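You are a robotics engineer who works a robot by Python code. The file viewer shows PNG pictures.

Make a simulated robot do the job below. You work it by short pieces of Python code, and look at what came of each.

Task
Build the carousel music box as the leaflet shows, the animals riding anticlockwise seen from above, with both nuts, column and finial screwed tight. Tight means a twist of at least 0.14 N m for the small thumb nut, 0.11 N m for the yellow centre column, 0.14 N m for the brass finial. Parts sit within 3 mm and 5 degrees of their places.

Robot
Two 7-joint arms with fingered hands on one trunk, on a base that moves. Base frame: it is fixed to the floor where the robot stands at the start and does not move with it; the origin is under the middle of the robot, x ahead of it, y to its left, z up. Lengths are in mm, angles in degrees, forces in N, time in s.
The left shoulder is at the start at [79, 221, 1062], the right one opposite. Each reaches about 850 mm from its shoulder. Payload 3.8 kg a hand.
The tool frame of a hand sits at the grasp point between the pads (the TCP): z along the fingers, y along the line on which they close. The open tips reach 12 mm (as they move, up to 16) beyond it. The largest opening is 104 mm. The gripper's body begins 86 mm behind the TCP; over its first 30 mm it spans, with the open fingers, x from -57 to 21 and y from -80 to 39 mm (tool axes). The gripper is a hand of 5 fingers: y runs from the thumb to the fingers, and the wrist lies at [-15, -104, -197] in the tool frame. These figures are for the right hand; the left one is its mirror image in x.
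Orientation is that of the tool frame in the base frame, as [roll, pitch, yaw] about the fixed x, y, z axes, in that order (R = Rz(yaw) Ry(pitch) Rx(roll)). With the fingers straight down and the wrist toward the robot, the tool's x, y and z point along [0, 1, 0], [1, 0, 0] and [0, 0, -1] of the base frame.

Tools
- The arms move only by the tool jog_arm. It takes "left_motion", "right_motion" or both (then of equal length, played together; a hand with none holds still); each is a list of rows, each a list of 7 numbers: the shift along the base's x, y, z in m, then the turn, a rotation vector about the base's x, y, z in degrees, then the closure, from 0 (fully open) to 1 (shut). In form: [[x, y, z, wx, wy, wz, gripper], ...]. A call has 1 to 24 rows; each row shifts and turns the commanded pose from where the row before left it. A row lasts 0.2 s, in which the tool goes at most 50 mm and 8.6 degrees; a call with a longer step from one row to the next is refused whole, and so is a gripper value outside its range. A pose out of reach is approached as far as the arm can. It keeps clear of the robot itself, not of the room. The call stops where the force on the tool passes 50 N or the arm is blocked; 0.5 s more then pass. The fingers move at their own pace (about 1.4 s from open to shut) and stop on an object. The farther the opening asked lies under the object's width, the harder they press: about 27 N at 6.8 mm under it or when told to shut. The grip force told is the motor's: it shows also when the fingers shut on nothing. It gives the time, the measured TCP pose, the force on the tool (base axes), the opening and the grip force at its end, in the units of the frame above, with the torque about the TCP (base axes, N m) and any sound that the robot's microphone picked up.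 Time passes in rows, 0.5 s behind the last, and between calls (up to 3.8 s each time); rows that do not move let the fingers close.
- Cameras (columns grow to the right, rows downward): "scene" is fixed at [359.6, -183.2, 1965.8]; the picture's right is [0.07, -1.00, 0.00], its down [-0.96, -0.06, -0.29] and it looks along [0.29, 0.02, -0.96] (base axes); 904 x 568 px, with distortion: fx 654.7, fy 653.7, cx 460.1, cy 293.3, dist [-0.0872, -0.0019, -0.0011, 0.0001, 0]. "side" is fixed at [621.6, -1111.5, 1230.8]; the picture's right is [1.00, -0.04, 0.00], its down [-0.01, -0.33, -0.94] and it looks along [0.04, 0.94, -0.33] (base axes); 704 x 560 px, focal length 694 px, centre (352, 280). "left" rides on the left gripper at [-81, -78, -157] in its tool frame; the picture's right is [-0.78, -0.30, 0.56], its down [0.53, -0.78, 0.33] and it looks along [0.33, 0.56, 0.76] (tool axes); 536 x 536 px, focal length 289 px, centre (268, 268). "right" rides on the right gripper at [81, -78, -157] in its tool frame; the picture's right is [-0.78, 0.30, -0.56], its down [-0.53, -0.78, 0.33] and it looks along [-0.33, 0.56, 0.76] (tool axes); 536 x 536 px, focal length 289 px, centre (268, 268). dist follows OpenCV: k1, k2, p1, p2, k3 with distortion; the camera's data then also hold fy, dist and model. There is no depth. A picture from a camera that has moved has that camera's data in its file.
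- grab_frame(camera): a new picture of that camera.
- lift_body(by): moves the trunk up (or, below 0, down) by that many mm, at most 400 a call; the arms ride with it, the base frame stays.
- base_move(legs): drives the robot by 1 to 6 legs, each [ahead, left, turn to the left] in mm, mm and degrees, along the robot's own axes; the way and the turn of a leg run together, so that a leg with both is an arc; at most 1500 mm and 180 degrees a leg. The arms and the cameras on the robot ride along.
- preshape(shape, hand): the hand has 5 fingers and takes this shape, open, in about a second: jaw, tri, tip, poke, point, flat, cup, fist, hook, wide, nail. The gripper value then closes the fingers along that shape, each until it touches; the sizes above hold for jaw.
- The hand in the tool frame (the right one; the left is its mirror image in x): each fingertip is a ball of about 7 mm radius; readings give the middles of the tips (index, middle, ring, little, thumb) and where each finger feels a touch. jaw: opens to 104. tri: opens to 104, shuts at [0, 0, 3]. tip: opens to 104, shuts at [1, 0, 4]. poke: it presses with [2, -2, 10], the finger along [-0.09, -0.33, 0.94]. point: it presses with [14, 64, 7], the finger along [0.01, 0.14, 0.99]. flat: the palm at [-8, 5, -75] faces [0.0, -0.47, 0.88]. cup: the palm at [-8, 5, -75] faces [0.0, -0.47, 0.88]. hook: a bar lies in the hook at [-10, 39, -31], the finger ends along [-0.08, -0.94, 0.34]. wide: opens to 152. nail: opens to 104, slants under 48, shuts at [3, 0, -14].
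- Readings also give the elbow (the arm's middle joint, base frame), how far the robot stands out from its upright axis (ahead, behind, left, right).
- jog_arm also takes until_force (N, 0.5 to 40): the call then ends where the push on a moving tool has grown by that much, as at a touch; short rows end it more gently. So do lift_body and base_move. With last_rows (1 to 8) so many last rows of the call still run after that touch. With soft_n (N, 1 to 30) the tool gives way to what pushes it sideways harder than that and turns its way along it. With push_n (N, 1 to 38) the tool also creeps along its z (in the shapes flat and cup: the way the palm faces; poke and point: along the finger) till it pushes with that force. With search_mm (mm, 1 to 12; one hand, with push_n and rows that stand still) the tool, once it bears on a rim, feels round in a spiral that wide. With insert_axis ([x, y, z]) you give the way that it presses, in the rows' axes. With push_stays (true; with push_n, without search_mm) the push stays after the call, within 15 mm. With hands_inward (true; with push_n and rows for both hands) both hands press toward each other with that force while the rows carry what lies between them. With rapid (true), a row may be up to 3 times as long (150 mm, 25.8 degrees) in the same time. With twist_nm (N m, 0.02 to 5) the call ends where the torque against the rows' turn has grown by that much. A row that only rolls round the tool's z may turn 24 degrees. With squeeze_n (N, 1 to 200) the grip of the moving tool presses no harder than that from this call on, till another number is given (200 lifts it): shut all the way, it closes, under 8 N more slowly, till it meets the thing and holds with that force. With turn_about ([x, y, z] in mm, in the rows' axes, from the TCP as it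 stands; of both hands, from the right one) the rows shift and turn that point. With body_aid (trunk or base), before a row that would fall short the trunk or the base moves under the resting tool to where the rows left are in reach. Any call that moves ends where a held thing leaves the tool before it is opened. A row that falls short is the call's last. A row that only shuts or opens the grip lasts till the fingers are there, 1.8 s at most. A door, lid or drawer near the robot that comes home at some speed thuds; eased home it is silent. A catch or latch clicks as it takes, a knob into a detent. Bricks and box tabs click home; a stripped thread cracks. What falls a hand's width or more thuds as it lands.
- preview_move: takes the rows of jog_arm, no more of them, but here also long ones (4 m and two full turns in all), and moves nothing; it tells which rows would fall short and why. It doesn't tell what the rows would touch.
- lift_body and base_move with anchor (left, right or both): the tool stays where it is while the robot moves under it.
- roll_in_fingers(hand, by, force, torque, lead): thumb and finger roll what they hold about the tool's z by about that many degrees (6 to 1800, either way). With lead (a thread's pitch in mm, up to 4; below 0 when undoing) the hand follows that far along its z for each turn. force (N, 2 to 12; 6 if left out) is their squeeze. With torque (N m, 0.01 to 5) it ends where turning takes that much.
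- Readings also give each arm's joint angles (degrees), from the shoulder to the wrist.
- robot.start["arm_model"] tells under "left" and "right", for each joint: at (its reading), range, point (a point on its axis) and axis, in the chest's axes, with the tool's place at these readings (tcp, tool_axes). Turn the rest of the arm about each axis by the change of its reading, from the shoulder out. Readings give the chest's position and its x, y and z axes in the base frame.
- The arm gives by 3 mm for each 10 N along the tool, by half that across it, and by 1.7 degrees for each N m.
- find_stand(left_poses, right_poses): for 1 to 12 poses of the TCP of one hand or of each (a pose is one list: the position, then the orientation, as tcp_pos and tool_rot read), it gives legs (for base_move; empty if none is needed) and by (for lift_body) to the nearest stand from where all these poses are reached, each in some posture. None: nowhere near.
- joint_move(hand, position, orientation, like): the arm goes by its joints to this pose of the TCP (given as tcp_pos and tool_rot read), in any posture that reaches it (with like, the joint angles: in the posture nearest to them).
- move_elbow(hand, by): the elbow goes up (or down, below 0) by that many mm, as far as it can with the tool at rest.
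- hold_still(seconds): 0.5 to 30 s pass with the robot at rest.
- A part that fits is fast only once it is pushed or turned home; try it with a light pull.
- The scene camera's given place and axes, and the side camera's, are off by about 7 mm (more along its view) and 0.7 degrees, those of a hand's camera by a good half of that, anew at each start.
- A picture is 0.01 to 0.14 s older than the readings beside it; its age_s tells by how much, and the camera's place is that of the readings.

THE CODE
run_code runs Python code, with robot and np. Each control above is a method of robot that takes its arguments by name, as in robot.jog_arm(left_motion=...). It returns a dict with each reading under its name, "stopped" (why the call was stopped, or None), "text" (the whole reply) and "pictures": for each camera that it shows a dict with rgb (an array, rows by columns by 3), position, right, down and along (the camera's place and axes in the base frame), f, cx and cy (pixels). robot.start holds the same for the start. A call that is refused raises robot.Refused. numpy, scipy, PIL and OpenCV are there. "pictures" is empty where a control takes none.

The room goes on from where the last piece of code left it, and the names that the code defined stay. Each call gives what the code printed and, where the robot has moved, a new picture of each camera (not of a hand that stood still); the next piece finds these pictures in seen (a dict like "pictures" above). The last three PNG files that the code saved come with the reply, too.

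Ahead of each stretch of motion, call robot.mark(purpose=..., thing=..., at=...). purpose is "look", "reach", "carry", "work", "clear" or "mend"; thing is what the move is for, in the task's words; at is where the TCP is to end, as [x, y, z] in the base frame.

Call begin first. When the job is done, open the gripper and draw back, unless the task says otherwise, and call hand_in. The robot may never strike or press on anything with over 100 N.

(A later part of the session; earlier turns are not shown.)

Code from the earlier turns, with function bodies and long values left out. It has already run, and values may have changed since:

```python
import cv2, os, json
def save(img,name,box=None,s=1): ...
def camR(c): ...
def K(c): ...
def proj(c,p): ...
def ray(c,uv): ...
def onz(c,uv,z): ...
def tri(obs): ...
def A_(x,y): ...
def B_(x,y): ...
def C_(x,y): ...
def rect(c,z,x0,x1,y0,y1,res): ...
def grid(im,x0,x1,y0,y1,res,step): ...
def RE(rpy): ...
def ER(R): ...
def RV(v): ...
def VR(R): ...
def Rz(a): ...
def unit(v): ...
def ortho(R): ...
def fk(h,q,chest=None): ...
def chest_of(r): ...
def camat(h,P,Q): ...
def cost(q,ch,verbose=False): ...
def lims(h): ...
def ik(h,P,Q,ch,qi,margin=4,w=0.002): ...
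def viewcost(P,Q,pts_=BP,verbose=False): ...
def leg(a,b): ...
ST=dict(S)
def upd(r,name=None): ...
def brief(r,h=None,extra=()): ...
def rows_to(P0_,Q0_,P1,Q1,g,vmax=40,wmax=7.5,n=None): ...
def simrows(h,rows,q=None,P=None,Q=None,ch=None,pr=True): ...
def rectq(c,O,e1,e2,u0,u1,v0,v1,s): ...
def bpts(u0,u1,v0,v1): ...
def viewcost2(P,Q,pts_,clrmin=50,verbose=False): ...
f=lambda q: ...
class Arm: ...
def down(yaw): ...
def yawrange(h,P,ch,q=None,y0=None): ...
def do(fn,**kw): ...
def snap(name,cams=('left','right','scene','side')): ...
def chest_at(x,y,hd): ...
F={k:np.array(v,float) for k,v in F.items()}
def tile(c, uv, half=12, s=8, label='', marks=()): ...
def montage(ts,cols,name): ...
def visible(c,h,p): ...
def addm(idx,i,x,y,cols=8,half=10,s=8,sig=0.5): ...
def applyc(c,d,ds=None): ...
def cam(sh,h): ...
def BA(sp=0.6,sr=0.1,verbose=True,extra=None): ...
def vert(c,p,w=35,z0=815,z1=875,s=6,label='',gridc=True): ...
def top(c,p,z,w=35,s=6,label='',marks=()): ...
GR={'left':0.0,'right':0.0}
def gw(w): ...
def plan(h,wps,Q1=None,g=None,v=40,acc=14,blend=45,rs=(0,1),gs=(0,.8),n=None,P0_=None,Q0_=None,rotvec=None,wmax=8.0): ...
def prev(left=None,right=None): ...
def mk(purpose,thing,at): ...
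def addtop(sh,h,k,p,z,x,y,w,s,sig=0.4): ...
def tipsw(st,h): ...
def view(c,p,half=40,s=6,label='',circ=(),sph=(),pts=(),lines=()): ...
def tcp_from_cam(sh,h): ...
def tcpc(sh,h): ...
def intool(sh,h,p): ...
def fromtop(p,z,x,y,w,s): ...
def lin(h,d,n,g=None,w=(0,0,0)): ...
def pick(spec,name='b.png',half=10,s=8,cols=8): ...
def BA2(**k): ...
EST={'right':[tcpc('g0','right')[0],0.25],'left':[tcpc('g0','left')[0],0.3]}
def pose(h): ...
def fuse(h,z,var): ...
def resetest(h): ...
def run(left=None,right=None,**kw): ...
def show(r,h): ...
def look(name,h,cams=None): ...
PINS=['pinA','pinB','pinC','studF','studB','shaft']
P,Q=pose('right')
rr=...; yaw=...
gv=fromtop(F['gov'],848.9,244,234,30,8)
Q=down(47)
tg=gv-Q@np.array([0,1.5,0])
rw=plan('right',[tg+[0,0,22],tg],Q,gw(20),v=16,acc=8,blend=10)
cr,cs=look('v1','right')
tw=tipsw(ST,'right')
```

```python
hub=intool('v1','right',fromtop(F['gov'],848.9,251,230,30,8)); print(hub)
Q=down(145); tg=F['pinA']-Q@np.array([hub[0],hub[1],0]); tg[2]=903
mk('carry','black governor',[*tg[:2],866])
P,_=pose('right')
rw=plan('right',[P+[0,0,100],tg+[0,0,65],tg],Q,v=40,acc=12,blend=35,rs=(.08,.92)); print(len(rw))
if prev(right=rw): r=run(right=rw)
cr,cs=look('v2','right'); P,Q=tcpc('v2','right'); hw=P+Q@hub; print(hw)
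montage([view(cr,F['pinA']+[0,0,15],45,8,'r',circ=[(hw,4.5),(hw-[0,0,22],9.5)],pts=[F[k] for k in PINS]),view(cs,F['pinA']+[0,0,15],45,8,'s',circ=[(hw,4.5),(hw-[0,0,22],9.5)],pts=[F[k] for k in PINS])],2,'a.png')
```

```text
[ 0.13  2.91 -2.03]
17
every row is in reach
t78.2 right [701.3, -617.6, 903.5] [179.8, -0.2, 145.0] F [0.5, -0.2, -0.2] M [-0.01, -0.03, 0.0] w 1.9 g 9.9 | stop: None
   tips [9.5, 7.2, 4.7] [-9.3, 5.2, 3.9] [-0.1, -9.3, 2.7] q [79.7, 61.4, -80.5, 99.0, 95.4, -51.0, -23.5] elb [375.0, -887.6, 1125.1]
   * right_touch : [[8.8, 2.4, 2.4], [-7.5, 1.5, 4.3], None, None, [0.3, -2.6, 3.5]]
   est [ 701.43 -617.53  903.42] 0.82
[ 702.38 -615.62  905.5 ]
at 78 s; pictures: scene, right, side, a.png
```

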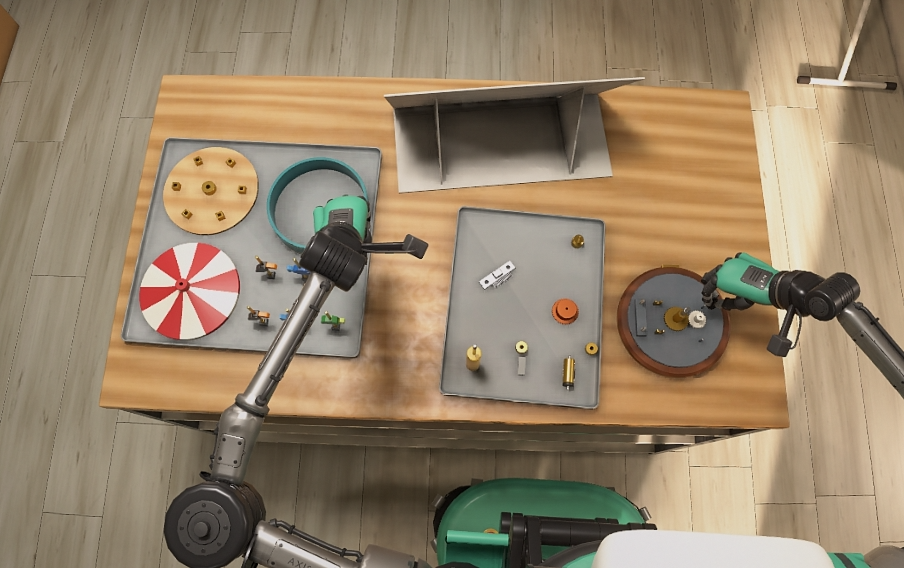

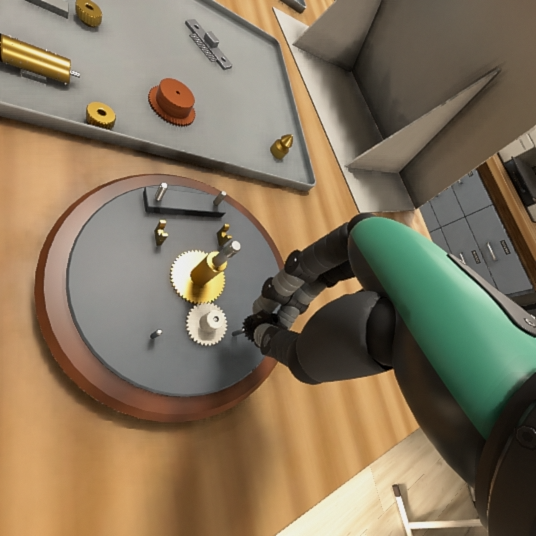

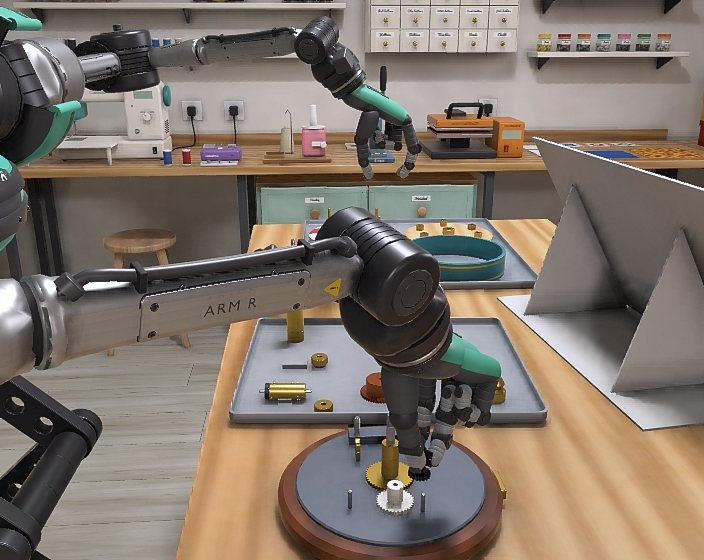

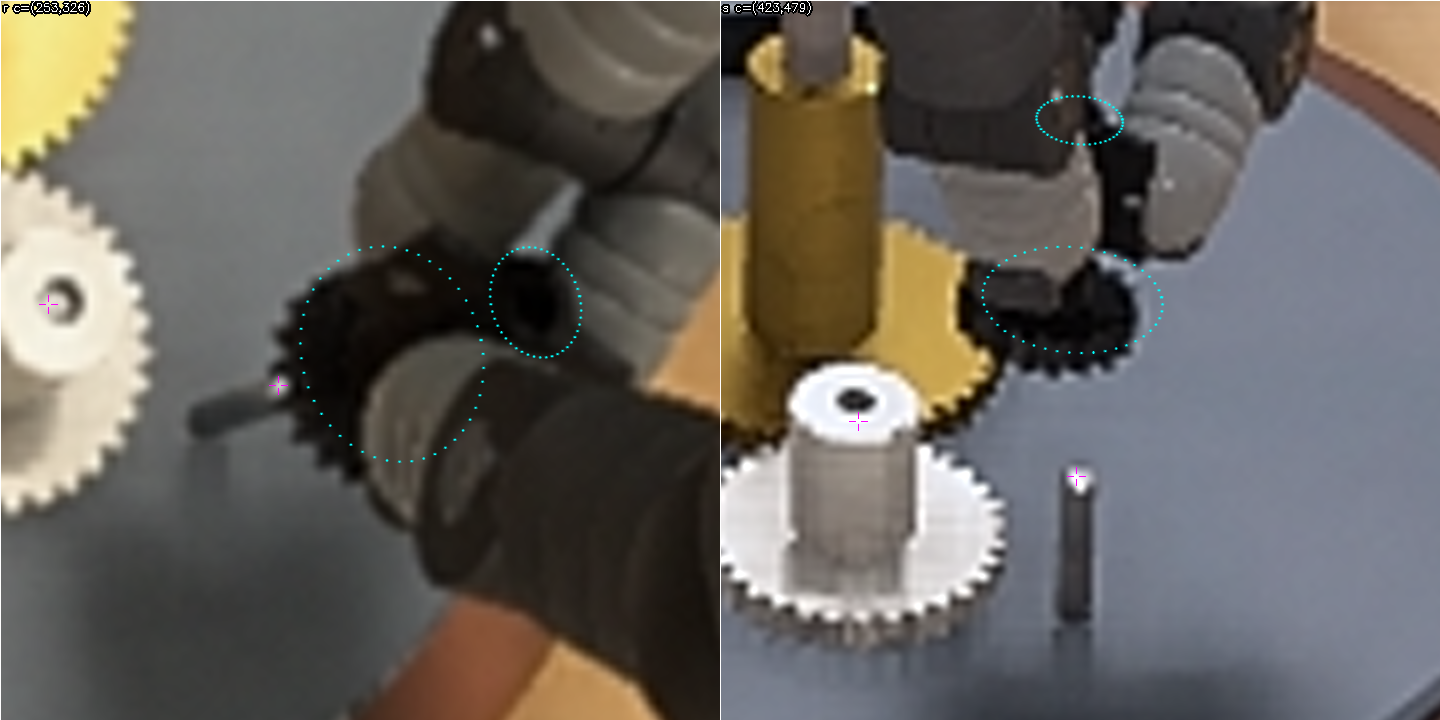

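```python
def circ3(c0,ax,rad,n=48):
    ax=unit(ax); e=unit(np.cross(ax,[1,0.1,0])); f=np.cross(ax,e); a=np.linspace(0,2*np.pi,n)
    return np.array(c0)+rad*(np.cos(a)[:,None]*e+np.sin(a)[:,None]*f)
def bright(c,gam=0.6):
    o=dict(c); o['rgb']=(255*(c['rgb']/255.)**gam).astype(np.uint8); return o
topc=hw+[0.1,0,0]; gc=hw+[-2.6,-1.7,-21.8]; ax=unit(topc-gc)
L=[circ3(topc,ax,4.5),circ3(gc,ax,9.5),circ3(gc-4*ax,ax,9.5)]
montage([view(bright(cr),gc+[0,0,6],30,12,'r',lines=L,pts=[F['pinA']]),view(bright(cs),gc+[0,0,3],30,12,'s',lines=L,pts=[F['pinA']])],2,'a.png')
```

```text
at 78 s; pictures: a.png
```

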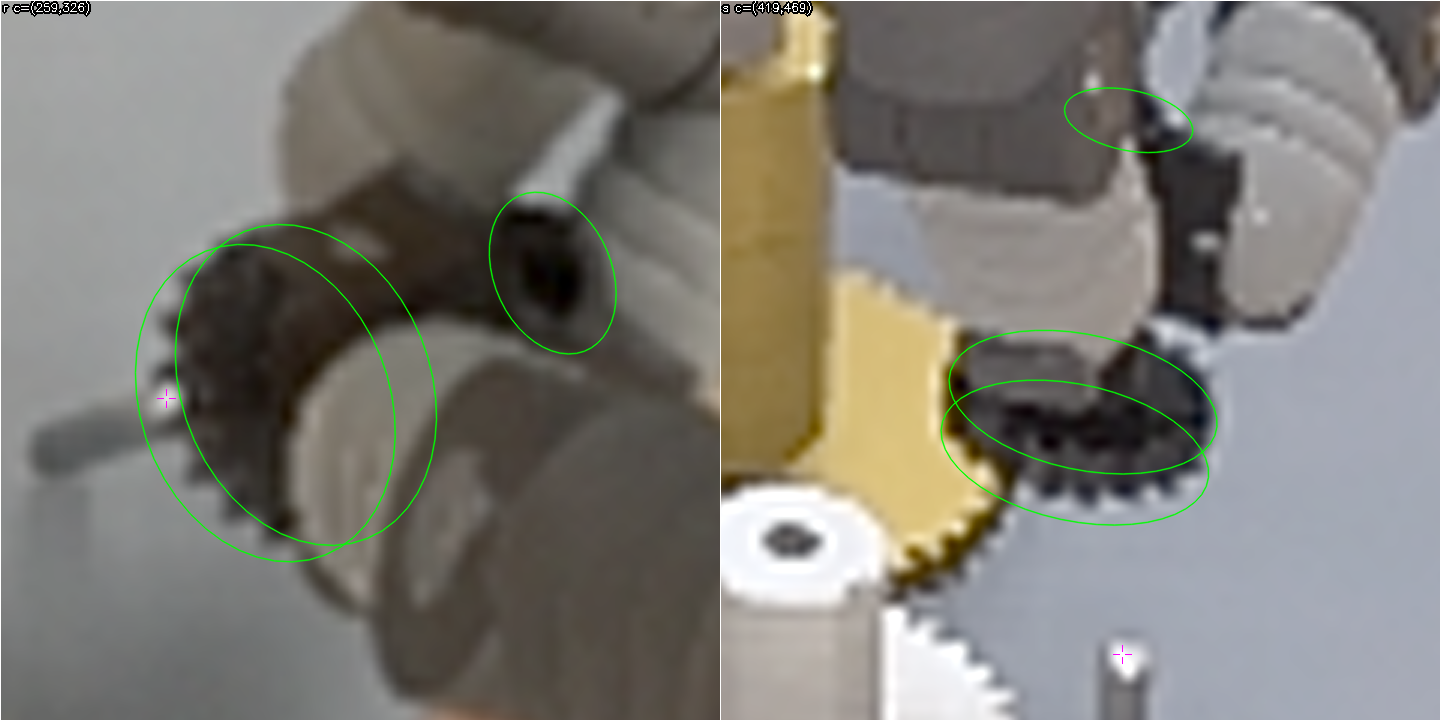

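```python
P,Q=tcpc('v2','right'); ax=unit([2.7,1.2,21.8]); w=np.degrees(np.cross(ax,[0,0,1])); Rc=RV(w)
topl=Q.T@(topc-P); axl=Q.T@ax
tg=np.array([*F['pinA'][:2],860.5+4+25.5])-Rc@(topc-P)
rw=lin('right',tg-P,3,w=w); print(tg-P,w)
r=run(right=rw)
cr,cs=look('v3','right'); P,Q=tcpc('v3','right'); topc=P+Q@topl; ax=Q@axl; print(topc,ax)
L=[circ3(topc,ax,4.5),circ3(topc-21.5*ax,ax,9.3),circ3(topc-24.7*ax,ax,9.3)]
montage([view(bright(cr),topc-[0,0,18],30,12,'r',lines=L,pts=[F['pinA'],F['pinB']+[0,0,2.2]],circ=[(F['pinA']-[0,0,18],2)]),view(bright(cs),topc-[0,0,22],30,12,'s',lines=L,pts=[F['pinA']])],2,'a.png')
```

```text
[  1.53   1.03 -15.82] [ 3.13 -7.03  0.  ]
t79.3 right [702.2, -615.7, 886.2] [173.2, 3.8, 145.0] F [0.1, 0.1, 1.5] M [-0.01, -0.04, 0.01] w 1.7 g 10.8 | stop: None
   tips [9.5, 7.2, 4.7] [-9.3, 5.2, 3.9] [-0.1, -9.3, 2.7] q [74.9, 65.0, -80.2, 102.6, 93.6, -40.2, -26.6] elb [356.2, -896.3, 1121.1]
   * right_touch : [[9.0, 4.2, 3.3], [-8.1, 0.8, 3.8], None, None, [0.3, -3.1, 3.0]]
   est [ 702.3  -616.55  887.12] 0.54
[ 703.3  -614.24  889.52] [ 0. -0.  1.]
at 79 s; pictures: scene, right, side, a.png
```

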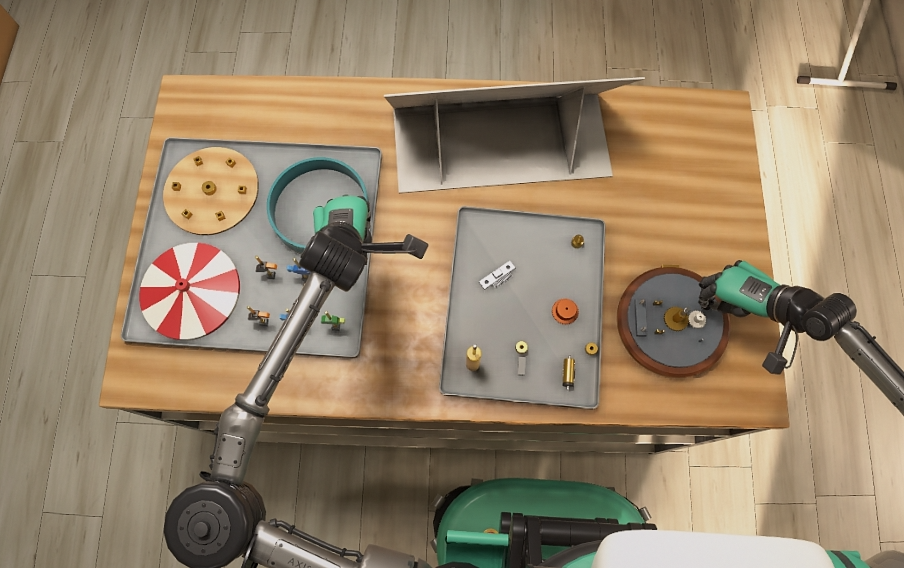

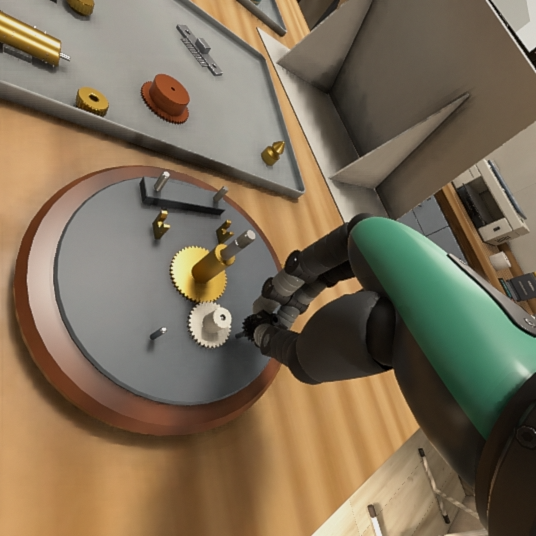

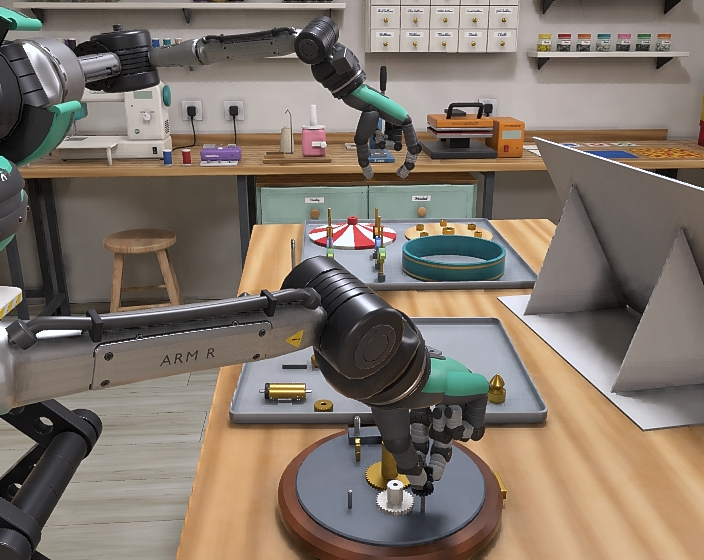

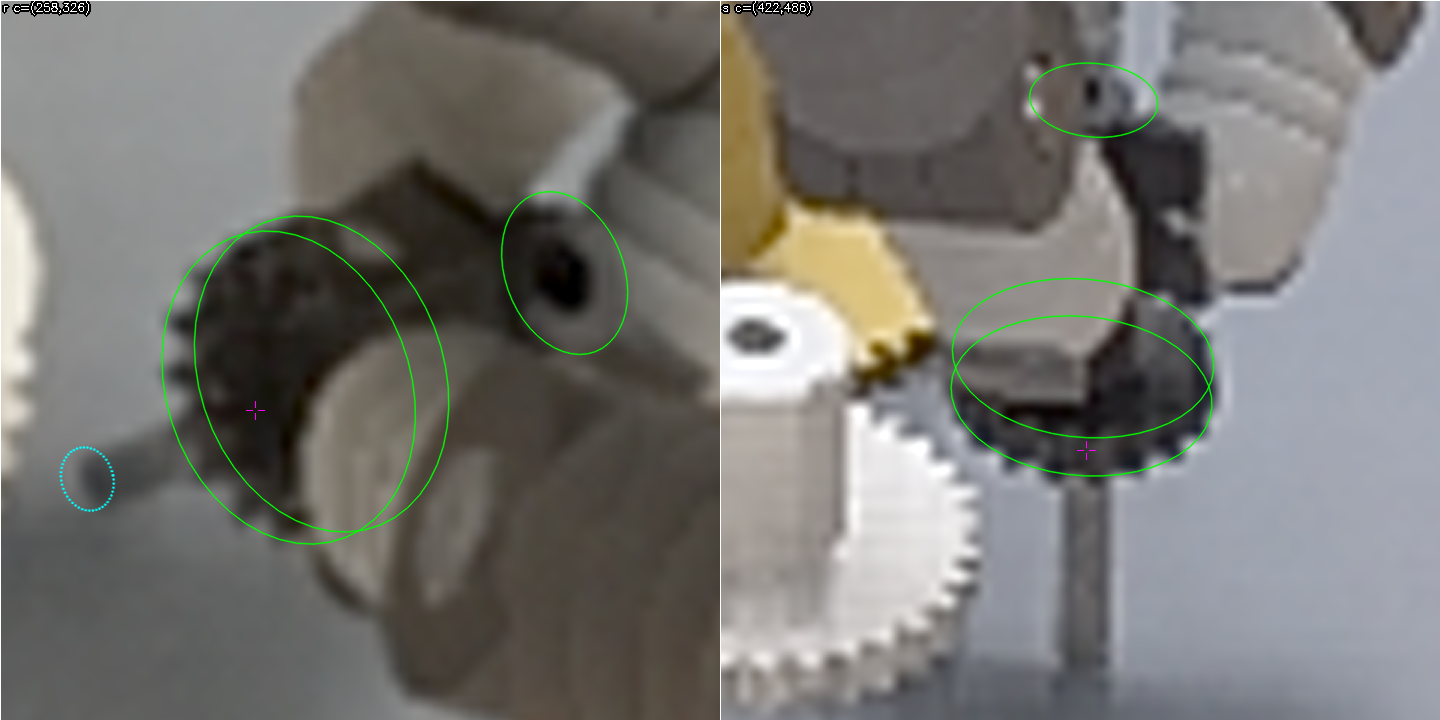

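```python
rw=lin('right',[0.2,-0.6,-2],1)+lin('right',[0,0,-24],7)
r=run(right=rw,until_force=4)
cr,cs=look('v4','right'); P,Q=tcpc('v4','right'); topc=P+Q@topl; ax=Q@axl; print(topc,ax)
L=[circ3(topc,ax,4.5),circ3(topc-21.5*ax,ax,9.3),circ3(topc-24.7*ax,ax,9.3)]
montage([view(bright(cr),topc-[0,0,18],30,12,'r',lines=L,pts=[F['pinA'],F['pinB']+[0,0,2.2]]),view(bright(cs),topc-[0,0,16],30,12,'s',lines=L,pts=[F['pinA']])],2,'a.png')
```

```text
t81.6 right [703.7, -617.1, 865.4] [173.2, 3.7, 145.0] F [-0.2, -0.4, 1.2] M [-0.02, 0.0, 0.01] w 1.7 g 9.9 | stop: stopped in row 8 (right hand): the force on the tool changed by as much as was asked; the commanded pose now lies on the row's line, as far along as the tool got
   tips [9.5, 7.2, 4.7] [-9.3, 5.2, 3.9] [-0.1, -9.3, 2.7] q [72.6, 63.8, -80.6, 100.7, 93.3, -38.1, -28.3] elb [357.3, -892.9, 1109.6]
   * right_touch : [[9.0, 2.9, 3.9], [-8.1, 0.3, 2.9], None, None, [0.9, -2.4, 2.8]]
   est [ 703.7 -617.1  865.4] 0.89
[ 704.51 -614.63  867.88] [0. 0. 1.]
at 82 s; pictures: scene, right, side, a.png
```

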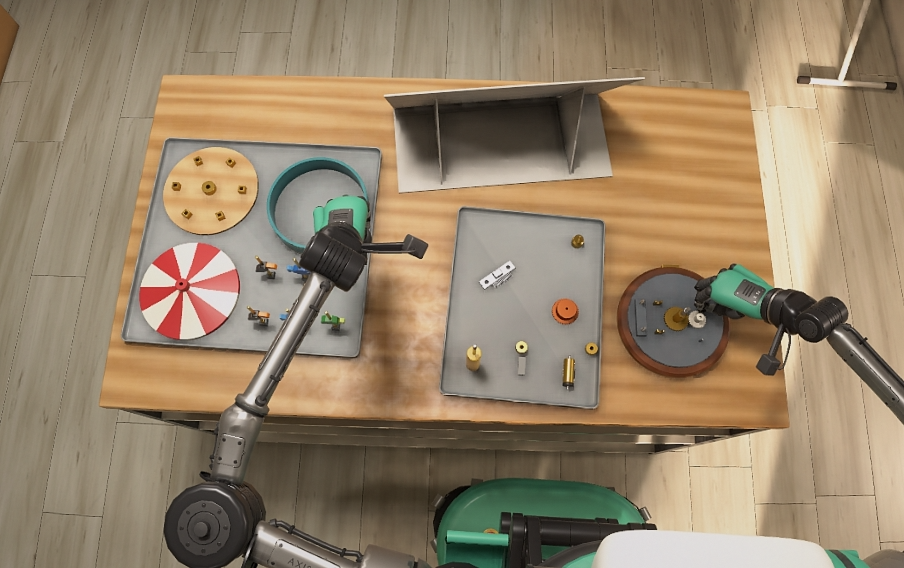

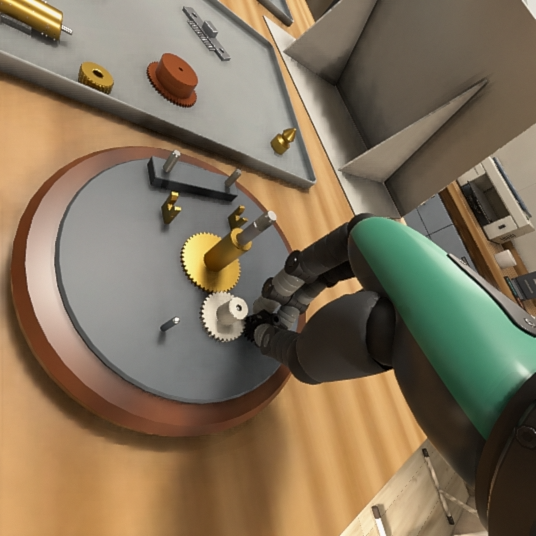

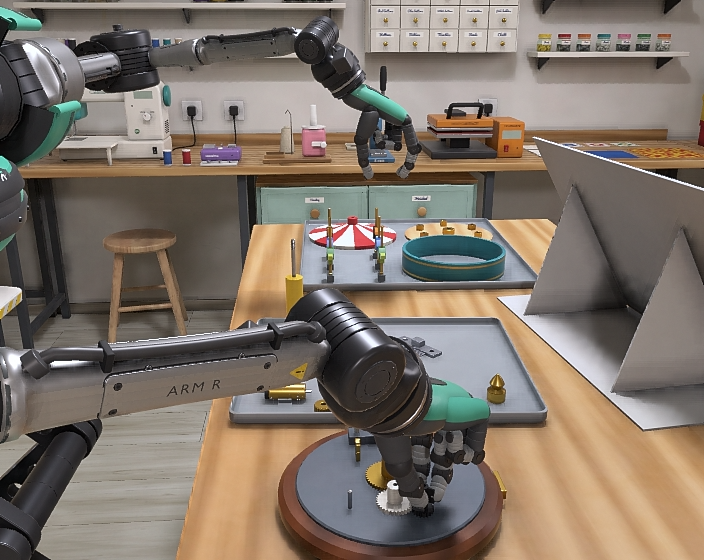

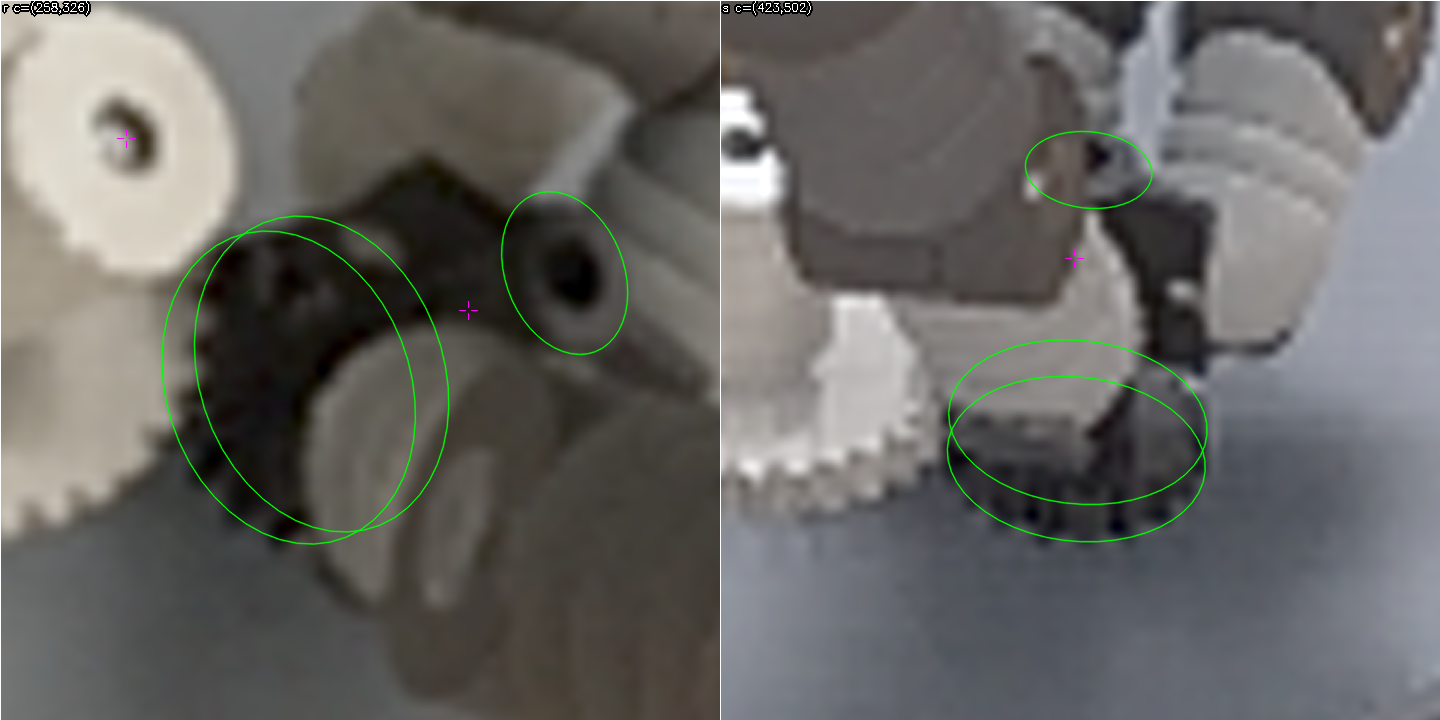

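```python
P,Q=pose('right'); tg=np.array([*F['barrel'][:2],880.])
mk('clear','black governor',P+[0,0,60]); r=run(right=[[0]*6+[gw(15)]])
rr=plan('right',[P+[0,0,95],tg+[0,0,70],tg],down(80),gw(52),v=42,acc=14,rs=(.18,.95),gs=(.15,.7))
mk('reach','orange spring barrel',[*tg[:2],841])
if prev(right=rr): r=run(right=rr)
cr,cs=look('r0','right'); tw=tipsw(ST,'right')
montage([top(cr,F['barrel'],843,30,8,'barrel',[(F['barrel'],18)]),view(cs,F['barrel']+[0,0,15],40,6,'s',circ=[(F['barrel'],18)],sph=[(t,7) for t in tw]),view(cs,F['pinA']+[-8,0,-5],30,8,'s',pts=[F['pinA']+[0,0,8]],circ=[(F['pinA']-[0,0,18.5],9.3)])],3,'a.png')
```

```text
t83.1 right [703.9, -614.9, 865.5] [173.2, 3.7, 145.0] F [0.0, -0.9, 0.3] M [0.01, -0.01, 0.0] w 14.6 g 0.0 | stop: None
   tips [9.5, 14.0, 3.7] [-8.9, 14.9, 3.9] [0.3, -15.2, 3.5] q [72.5, 63.9, -80.6, 100.8, 93.2, -38.1, -28.2] elb [357.3, -892.9, 1109.6]
   * right_mean force : [0.11, -0.03, 0.71]
   est [ 703.11 -616.96  865.52] 0.63
every row is in reach
t86.2 right [688.5, -366.9, 880.2] [-179.9, 0.4, 80.0] F [-0.6, -0.6, 0.1] M [-0.01, -0.02, 0.0] w 50.1 g 0.1 | stop: None
   tips [8.7, 33.6, 4.2] [-9.3, 33.0, 4.2] [-0.3, -32.5, 2.9] q [79.5, 12.9, -87.3, 92.9, 36.4, -89.6, 89.6] elb [496.8, -678.3, 1090.7]
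   est [ 688.2  -367.07  880.16] 0.8
at 86 s; pictures: scene, right, side, a.png
```

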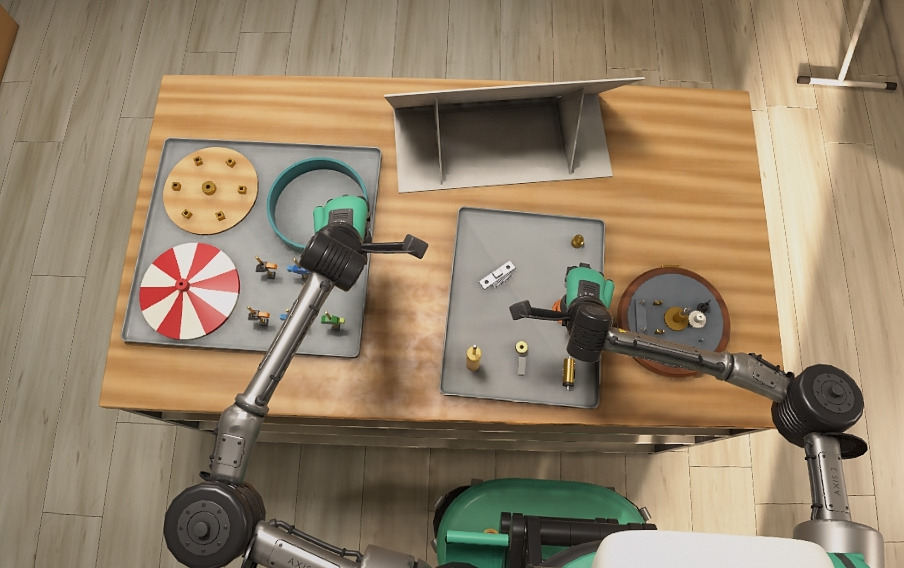

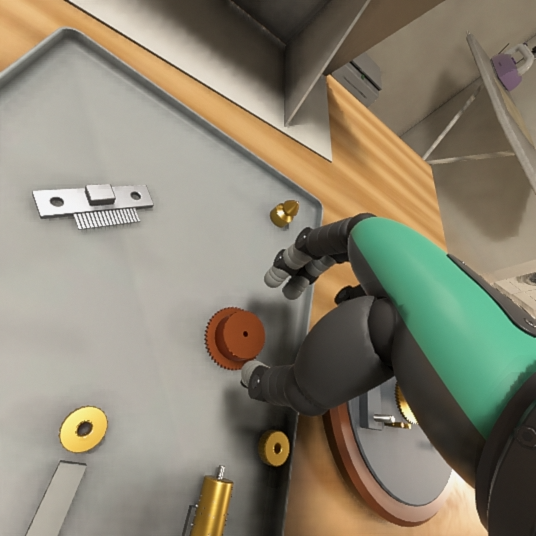

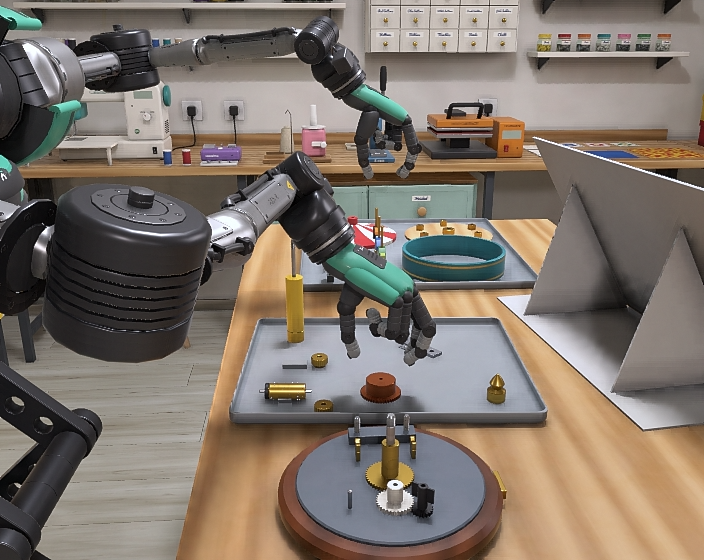

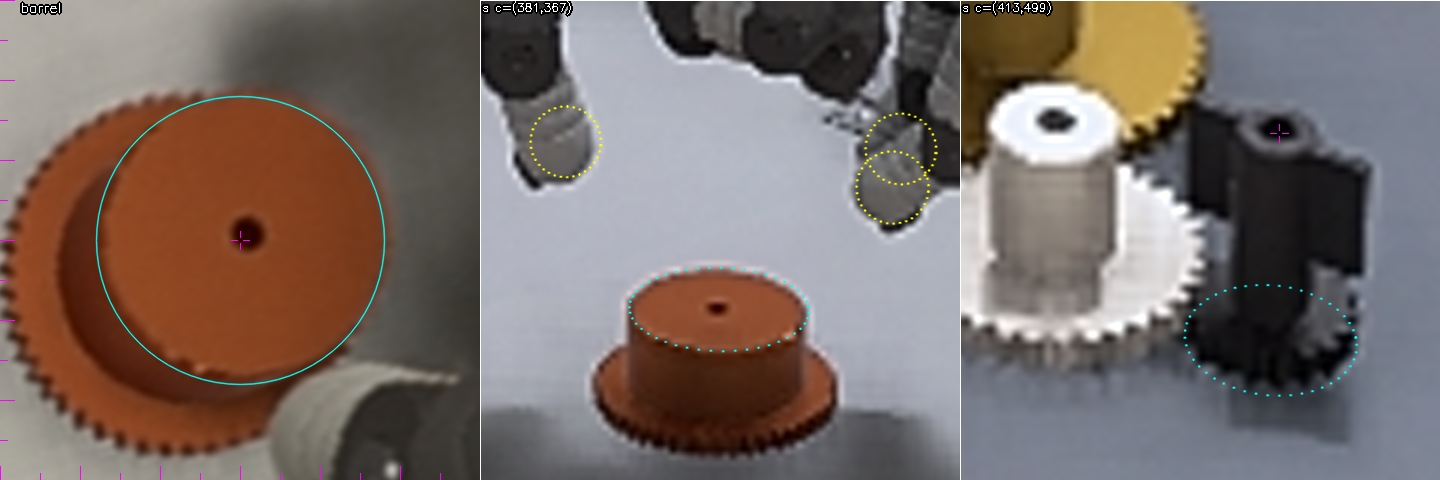

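```python
bv=fromtop(F['barrel'],843,247,233,30,8)
Q=down(80); tg=bv-Q@np.array([0,1.2,0]); tg[2]=841
rw=plan('right',[tg+[0,0,22],tg],Q,gw(46),v=16,acc=8,blend=10)
r=run(right=rw+[[0]*6+[1.0]],squeeze_n=12)
cr,cs=look('r1','right')
def darkspot(c,p,rad=3.0,s=8,w=6):
    im=rectq(c,np.array(p,float),np.array([0,-1.,0]),np.array([-1.,0,0]),-w,w+1e-6,-w,w+1e-6,s).astype(float).sum(2)
    b=cv2.GaussianBlur(im,(0,0),rad*s/3); y,x=np.unravel_index(np.argmin(b),b.shape)
    Y,X=np.indices(im.shape); m=np.hypot(X-x,Y-y)<(rad+1.5)*s; ring=m&(np.hypot(X-x,Y-y)>(rad+0.5)*s)
    wt=np.clip(((np.median(im[ring])+im[y,x])/2-im)/max(1,(np.median(im[ring])-im[y,x])/4),0,1)*m
    x,y=(wt*X).sum()/wt.sum(),(wt*Y).sum()/wt.sum()
    return np.array([p[0]-(y/s-w),p[1]-(x/s-w),p[2]])
bh=darkspot(cr,F['barrel'],2.2); hub=intool('r1','right',bh); print(bh,hub)
if r['right_grasp_force']>5 and 25<r['right_width']<38:
    Q=down(42); tg=F['pinC']-Q@np.array([hub[0],hub[1],0]); tg[2]=900
    mk('carry','orange spring barrel',[*tg[:2],860]); P,_=pose('right')
    rw=plan('right',[P+[0,0,105],tg+[0,0,65],tg],Q,v=40,acc=12,blend=35,rs=(.08,.92))
    if prev(right=rw): r=run(right=rw)
    cr,cs=look('r2','right'); P,Q=tcpc('r2','right'); hw=P+Q@hub; print(hw)
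    cc=[(hw,18),(hw,2.2),(hw-[0,0,16.5],24.5)]
    montage([view(cr,F['pinC']+[0,0,22],60,6,'r',circ=cc,pts=[F[k] for k in PINS]),view(cs,F['pinC']+[0,0,15],45,8,'s',circ=cc,pts=[F[k] for k in PINS])],2,'a.png')
```

```text
t89.0 right [684.7, -368.5, 841.2] [179.9, -0.3, 79.6] F [-0.4, 0.1, 0.4] M [-0.03, -0.01, -0.02] w 28.5 g 12.1 | stop: None
   tips [8.8, 20.1, 3.9] [-8.9, 19.8, 3.6] [0.4, -22.8, 3.6] q [76.9, 13.0, -90.6, 91.4, 33.4, -86.0, 92.5] elb [489.4, -680.1, 1071.5]
   * right_touch : [[8.4, 15.6, 3.7], [-6.3, 16.3, 2.3], None, None, [0.7, -17.9, 3.3]]
   est [ 686.03 -368.43  841.07] 0.53
[ 686.14 -368.42  842.96] [ 0.21  0.4  -2.16]
every row is in reach
t92.2 right [641.0, -610.0, 899.4] [-179.9, 0.0, 42.1] F [-0.7, -0.5, -0.2] M [0.0, -0.01, 0.02] w 28.2 g 12.0 | stop: None
   tips [8.8, 20.1, 3.9] [-8.9, 19.8, 3.6] [0.6, -23.7, 2.5] q [81.0, 48.3, -86.6, 119.2, 43.9, -104.9, 114.8] elb [422.5, -841.0, 1114.8]
   * right_touch : [[7.8, 16.2, 3.7], [-6.4, 16.4, 2.7], None, None, [0.4, -18.0, 1.9]]
   est [ 640.91 -609.24  899.58] 0.75
[ 641.5  -610.32  901.64]
at 92 s; pictures: scene, right, side, a.png
```

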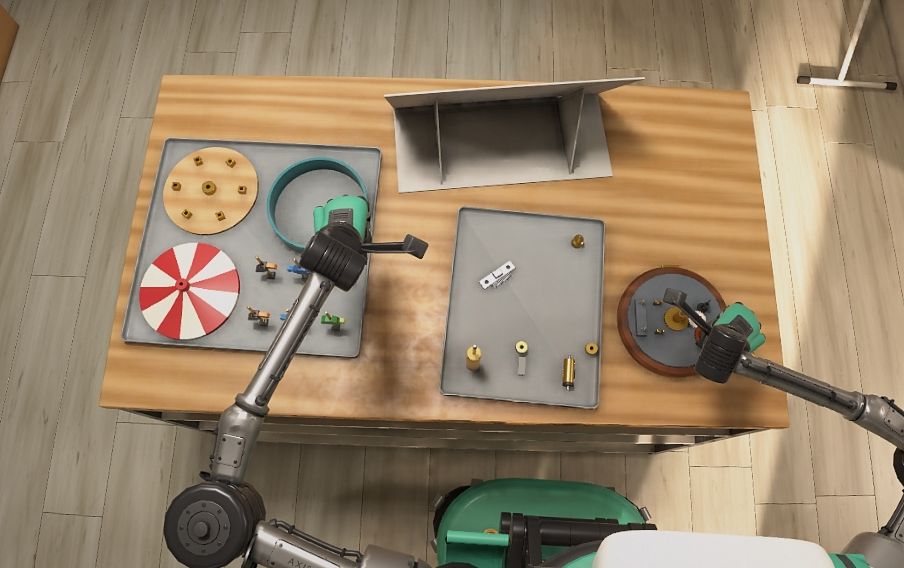

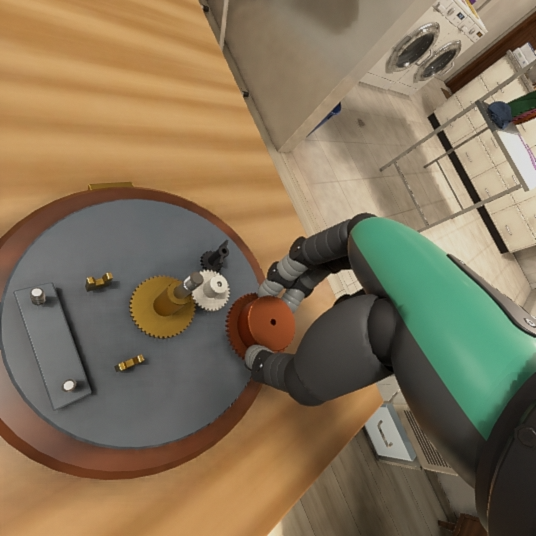

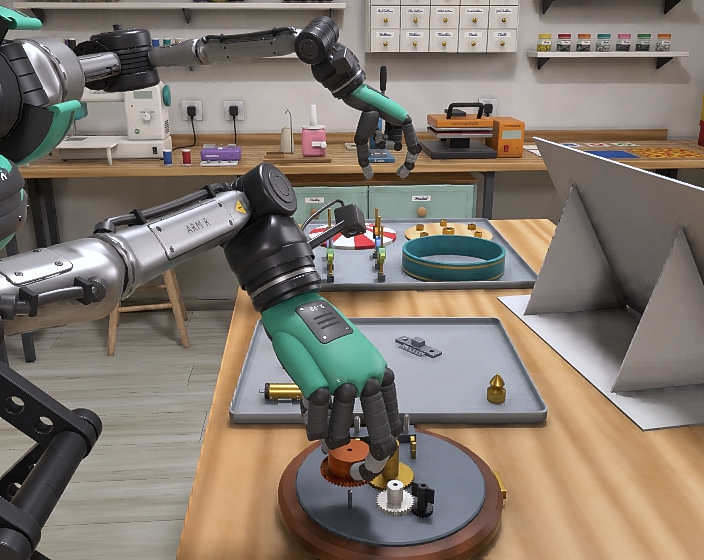

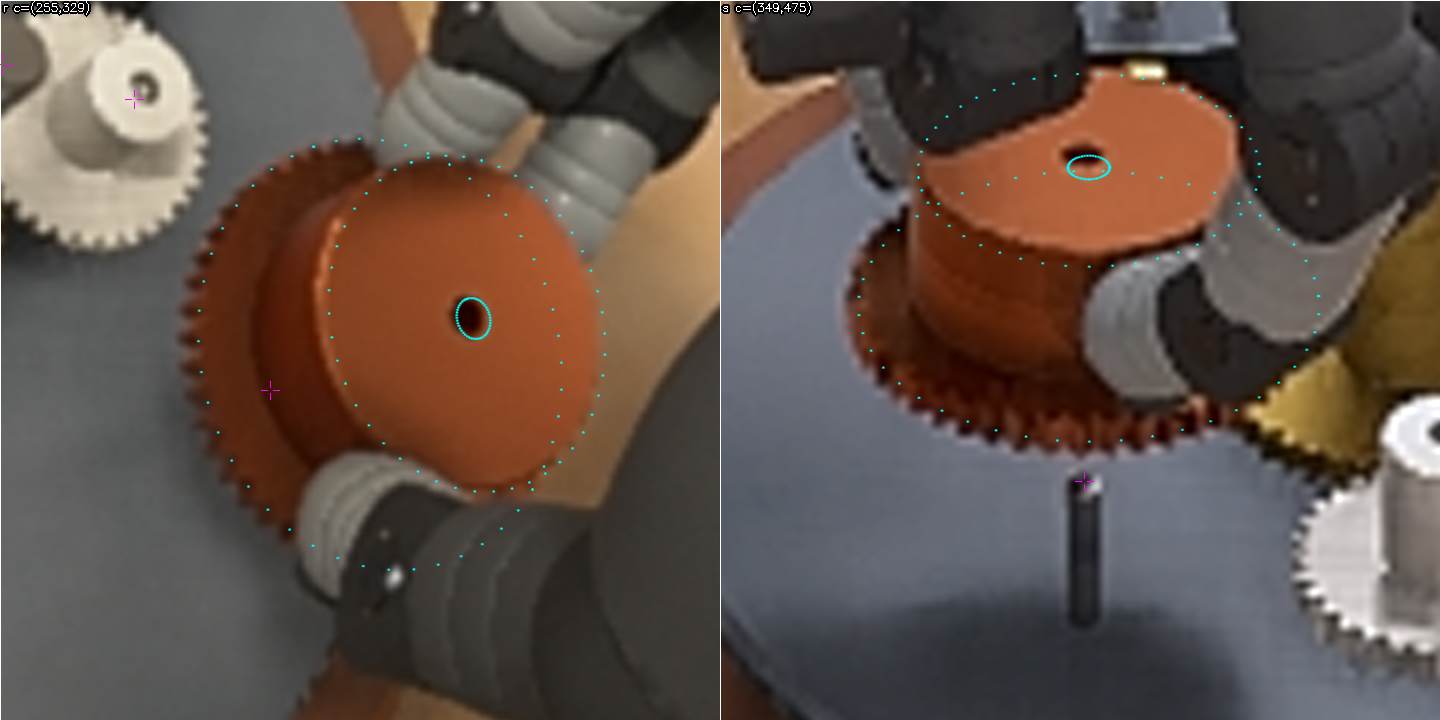

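```python
F['whiteT']=F['pinB']+[0,0,2.2]; F['govT']=F['pinA']+[0,0,8]
IDX=pick([('r2','right',['whiteT','govT','shaft','studF','studB']),('v4','right',['whiteT','pinC','shaft','studF','studB','nut2','barrel','combL','combR']),('g3','right',['pinC','shaft','studF','studB','nut2','barrel']),('r0','right',['barrel','nut1','nut2','combL','combR','standNR']),('v0','right',['gov','nut1','nut2','combL','combR','standNR'])])
bc=(F['studF']+F['studB'])/2
montage([top(cr,bc+[0,-18,0],z,45,8,str(z)) for z in(852,858)],2,'a.png')
```

```text
at 92 s; pictures: b.png, a.png
```

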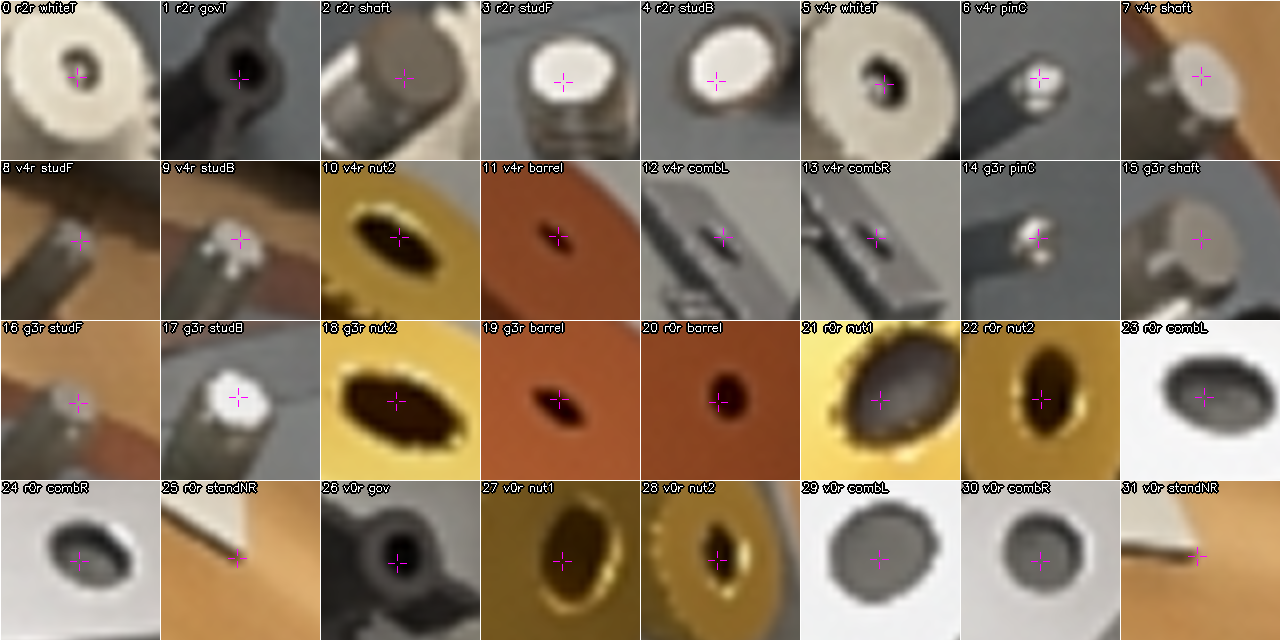

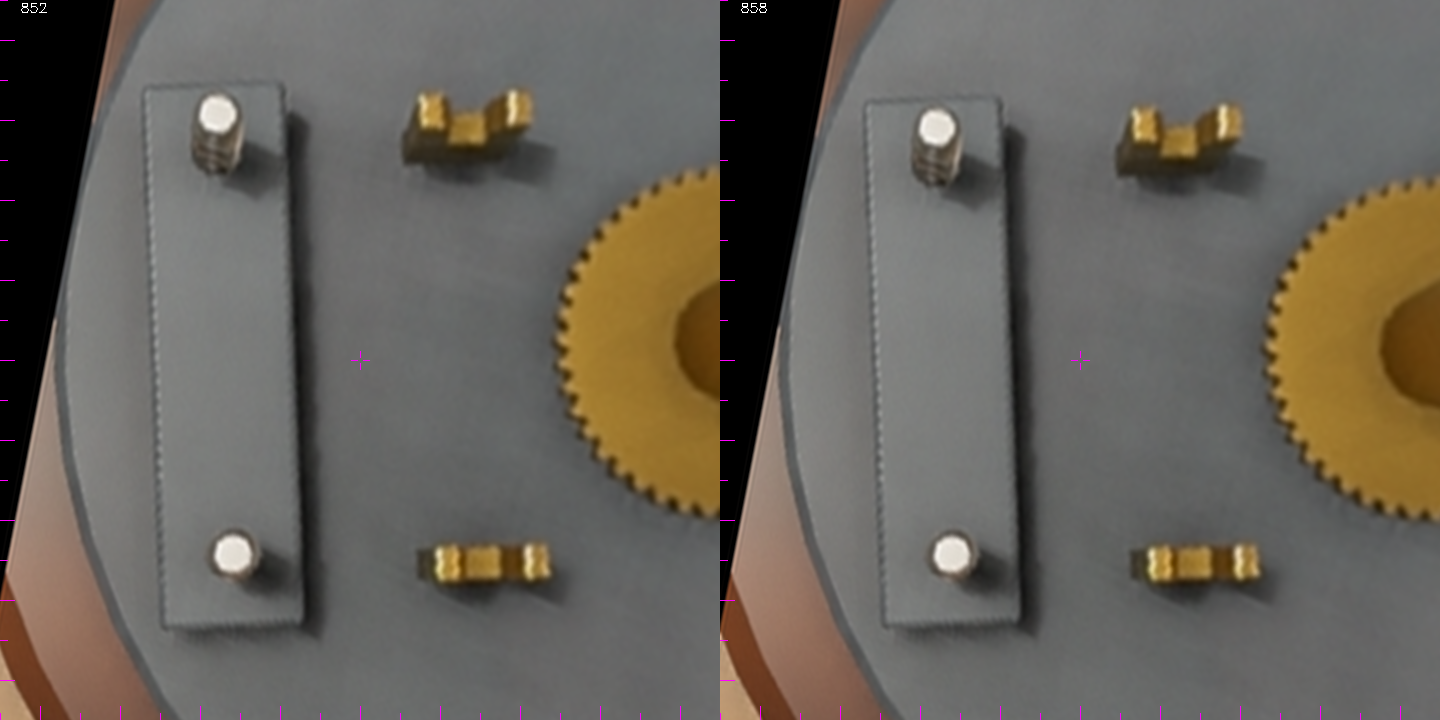

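```python
for i,(x,y) in {0:(80,69),1:(244,67),2:(410,60),3:(571,70),4:(731,64),5:(884,82),6:(1040,78),7:(1205,80),8:(76,238),9:(238,238),10:(396,242),11:(556,238),12:(719,246),13:(874,241),14:(1038,238),15:(1202,242),16:(74,401),17:(237,399),18:(402,409),19:(558,408),20:(728,396),21:(902,385),22:(1049,394),23:(1219,395),24:(91,554),25:(243,556),26:(402,556),27:(578,553),28:(722,552),29:(883,552),30:(1043,552),31:(1200,554)}.items(): addm(IDX,i,x,y,sig=0.4)
BA2(verbose=2)
def vpx(c0,x,y,half,s): n=2*half*s; return np.array(c0)+(np.array([x%n,y%n])-n/2)/s
cr,cs=cam('r2','right'),cam('r2','side')
print(tri([(cr,vpx((255,329),469,317,60,6)),(cs,vpx((349,475),1083,158,45,8))]), tcpc('r2','right')[0], EST['right'])
```

```text
left [-0.02 -2.57 -4.55  0.1   0.14  0.09] +- [1.05 0.82 1.45 0.07 0.08 0.06]
right [-4.34  0.3   2.65 -0.16  0.2   0.08] +- [1.14 0.74 1.38 0.08 0.08 0.07]
scene [ 2.92 -0.92 -9.37 -0.31 -0.58  0.15] +- [2.83 3.19 2.31 0.16 0.14 0.07]
side [ 2.17 -0.59 -3.72  0.15  0.06  0.09] +- [1.29 2.09 1.74 0.1  0.08 0.12]
rms 0.45 big [(('start', 'scene', 'fin'), array([ 0.7, -2. ])), (('start', 'scene', 'tableFR'), array([-1.8,  0.5])), (('start', 'side', 'standNL'), array([-1.8,  0.5]))]
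('b0', 'left') [ 0.04  0.98 -0.26 -0.   -0.03 -0.04]
('b2', 'left') [ 0.25 -0.21  0.33 -0.03 -0.02 -0.03]
('b4', 'left') [ 0.18  0.77 -0.16 -0.05 -0.01 -0.01]
('b5', 'left') [-0.11  0.08  0.54 -0.01 -0.03 -0.01]
('g0', 'left') [ 0.12 -0.07  0.63  0.   -0.02  0.02]
('g0', 'right') [ 0.95  0.62 -0.35 -0.   -0.03 -0.02]
('g3', 'right') [ 0.74 -0.2   0.28  0.03 -0.01  0.01]
('leaf1', 'left') [-0.03 -0.3  -0.76 -0.01 -0.04  0.01]
('r0', 'right') [-0.25  0.77  0.21  0.03  0.04  0.06]
('r2', 'right') [-0.33  1.15  0.21  0.03  0.01  0.01]
('s1', 'left') [ 0.57 -0.09  0.23  0.01 -0.01  0.04]
('s1', 'right') [-0.37  0.77 -0.06  0.    0.01 -0.  ]
('start', 'left') [-0.35 -0.05  0.47  0.    0.02  0.02]
('start', 'right') [ 0.13 -0.16 -0.21 -0.04  0.03  0.03]
('v0', 'right') [-1.03 -0.04  0.06 -0.   -0.03 -0.03]
('v4', 'right') [ 0.6   0.02 -0.16  0.04 -0.02 -0.02]
('w1', 'left') [-0.24  0.12  0.5   0.07  0.05  0.01]
('w2', 'left') [ 0.19  0.44  0.14  0.05 -0.   -0.06]
('w3', 'left') [-0.3   0.45  0.14 -0.1   0.01  0.04]
('w4', 'left') [-0.25 -0.34 -0.01  0.02  0.01  0.03]
barrel [ 686.98 -368.31  842.95] [0.48 0.49 1.81]
boardL [ 947.7   -36.83 1083.  ] [0.85 0.58 1.86]
boardR [1011.36 -452.4  1083.19] [1.24 1.19 2.02]
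brass [ 810.14 -204.78  861.15] [0.82 0.66 2.  ]
canopy [680.49 326.36 866.8 ] [0.94 1.66 2.28]
coltop [ 578.36 -205.7   972.05] [0.59 0.56 1.83]
combL [ 733.11 -221.91  827.7 ] [0.5  0.48 1.85]
combR [ 764.75 -260.66  827.62] [0.5  0.46 1.85]
fin [ 822.58 -388.04  856.81] [0.58 0.55 1.86]
gov [ 716.87 -310.66  848.77] [0.48 0.49 1.87]
govT [ 703.95 -615.26  868.85] [ 71.49 157.41 245.18]
nut1 [ 612.74 -290.19  837.17] [0.51 0.5  1.83]
nut2 [ 618.1  -415.17  837.09] [0.48 0.53 1.8 ]
pinA [ 703.74 -615.38  860.56] [0.57 0.51 1.87]
pinB [ 681.18 -604.99  860.64] [0.55 0.52 1.88]
pinC [ 641.1  -608.3   860.46] [0.5  0.46 1.83]
shaft [ 680.18 -566.49  909.67] [0.48 0.47 1.8 ]
standNL [906.98 -43.76 820.44] [1.08 0.76 2.09]
standNR [ 969.53 -458.31  821.72] [0.63 0.57 1.87]
studB [ 652.32 -501.62  870.21] [0.45 0.53 1.82]
studF [ 702.45 -499.85  869.95] [0.51 0.52 1.83]
tableFR [1195.73 -753.06  818.47] [1.6  0.8  2.25]
tableNL [454.68 458.79 815.32] [1.46 2.73 3.18]
white [ 554.33 -326.9   843.01] [0.63 0.58 1.91]
whiteT [ 681.08 -604.76  862.81] [0.58 0.5  1.87]
(array([ 640.95, -609.48,  901.87]), [array([0., 0.]), array([0., 0.])]) [ 640.99 -610.24  899.49] [array([ 641.08, -610.16,  899.48]), np.float64(0.32884739334038626)]
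at 92 s; pictures: none, as the robot has not moved
```

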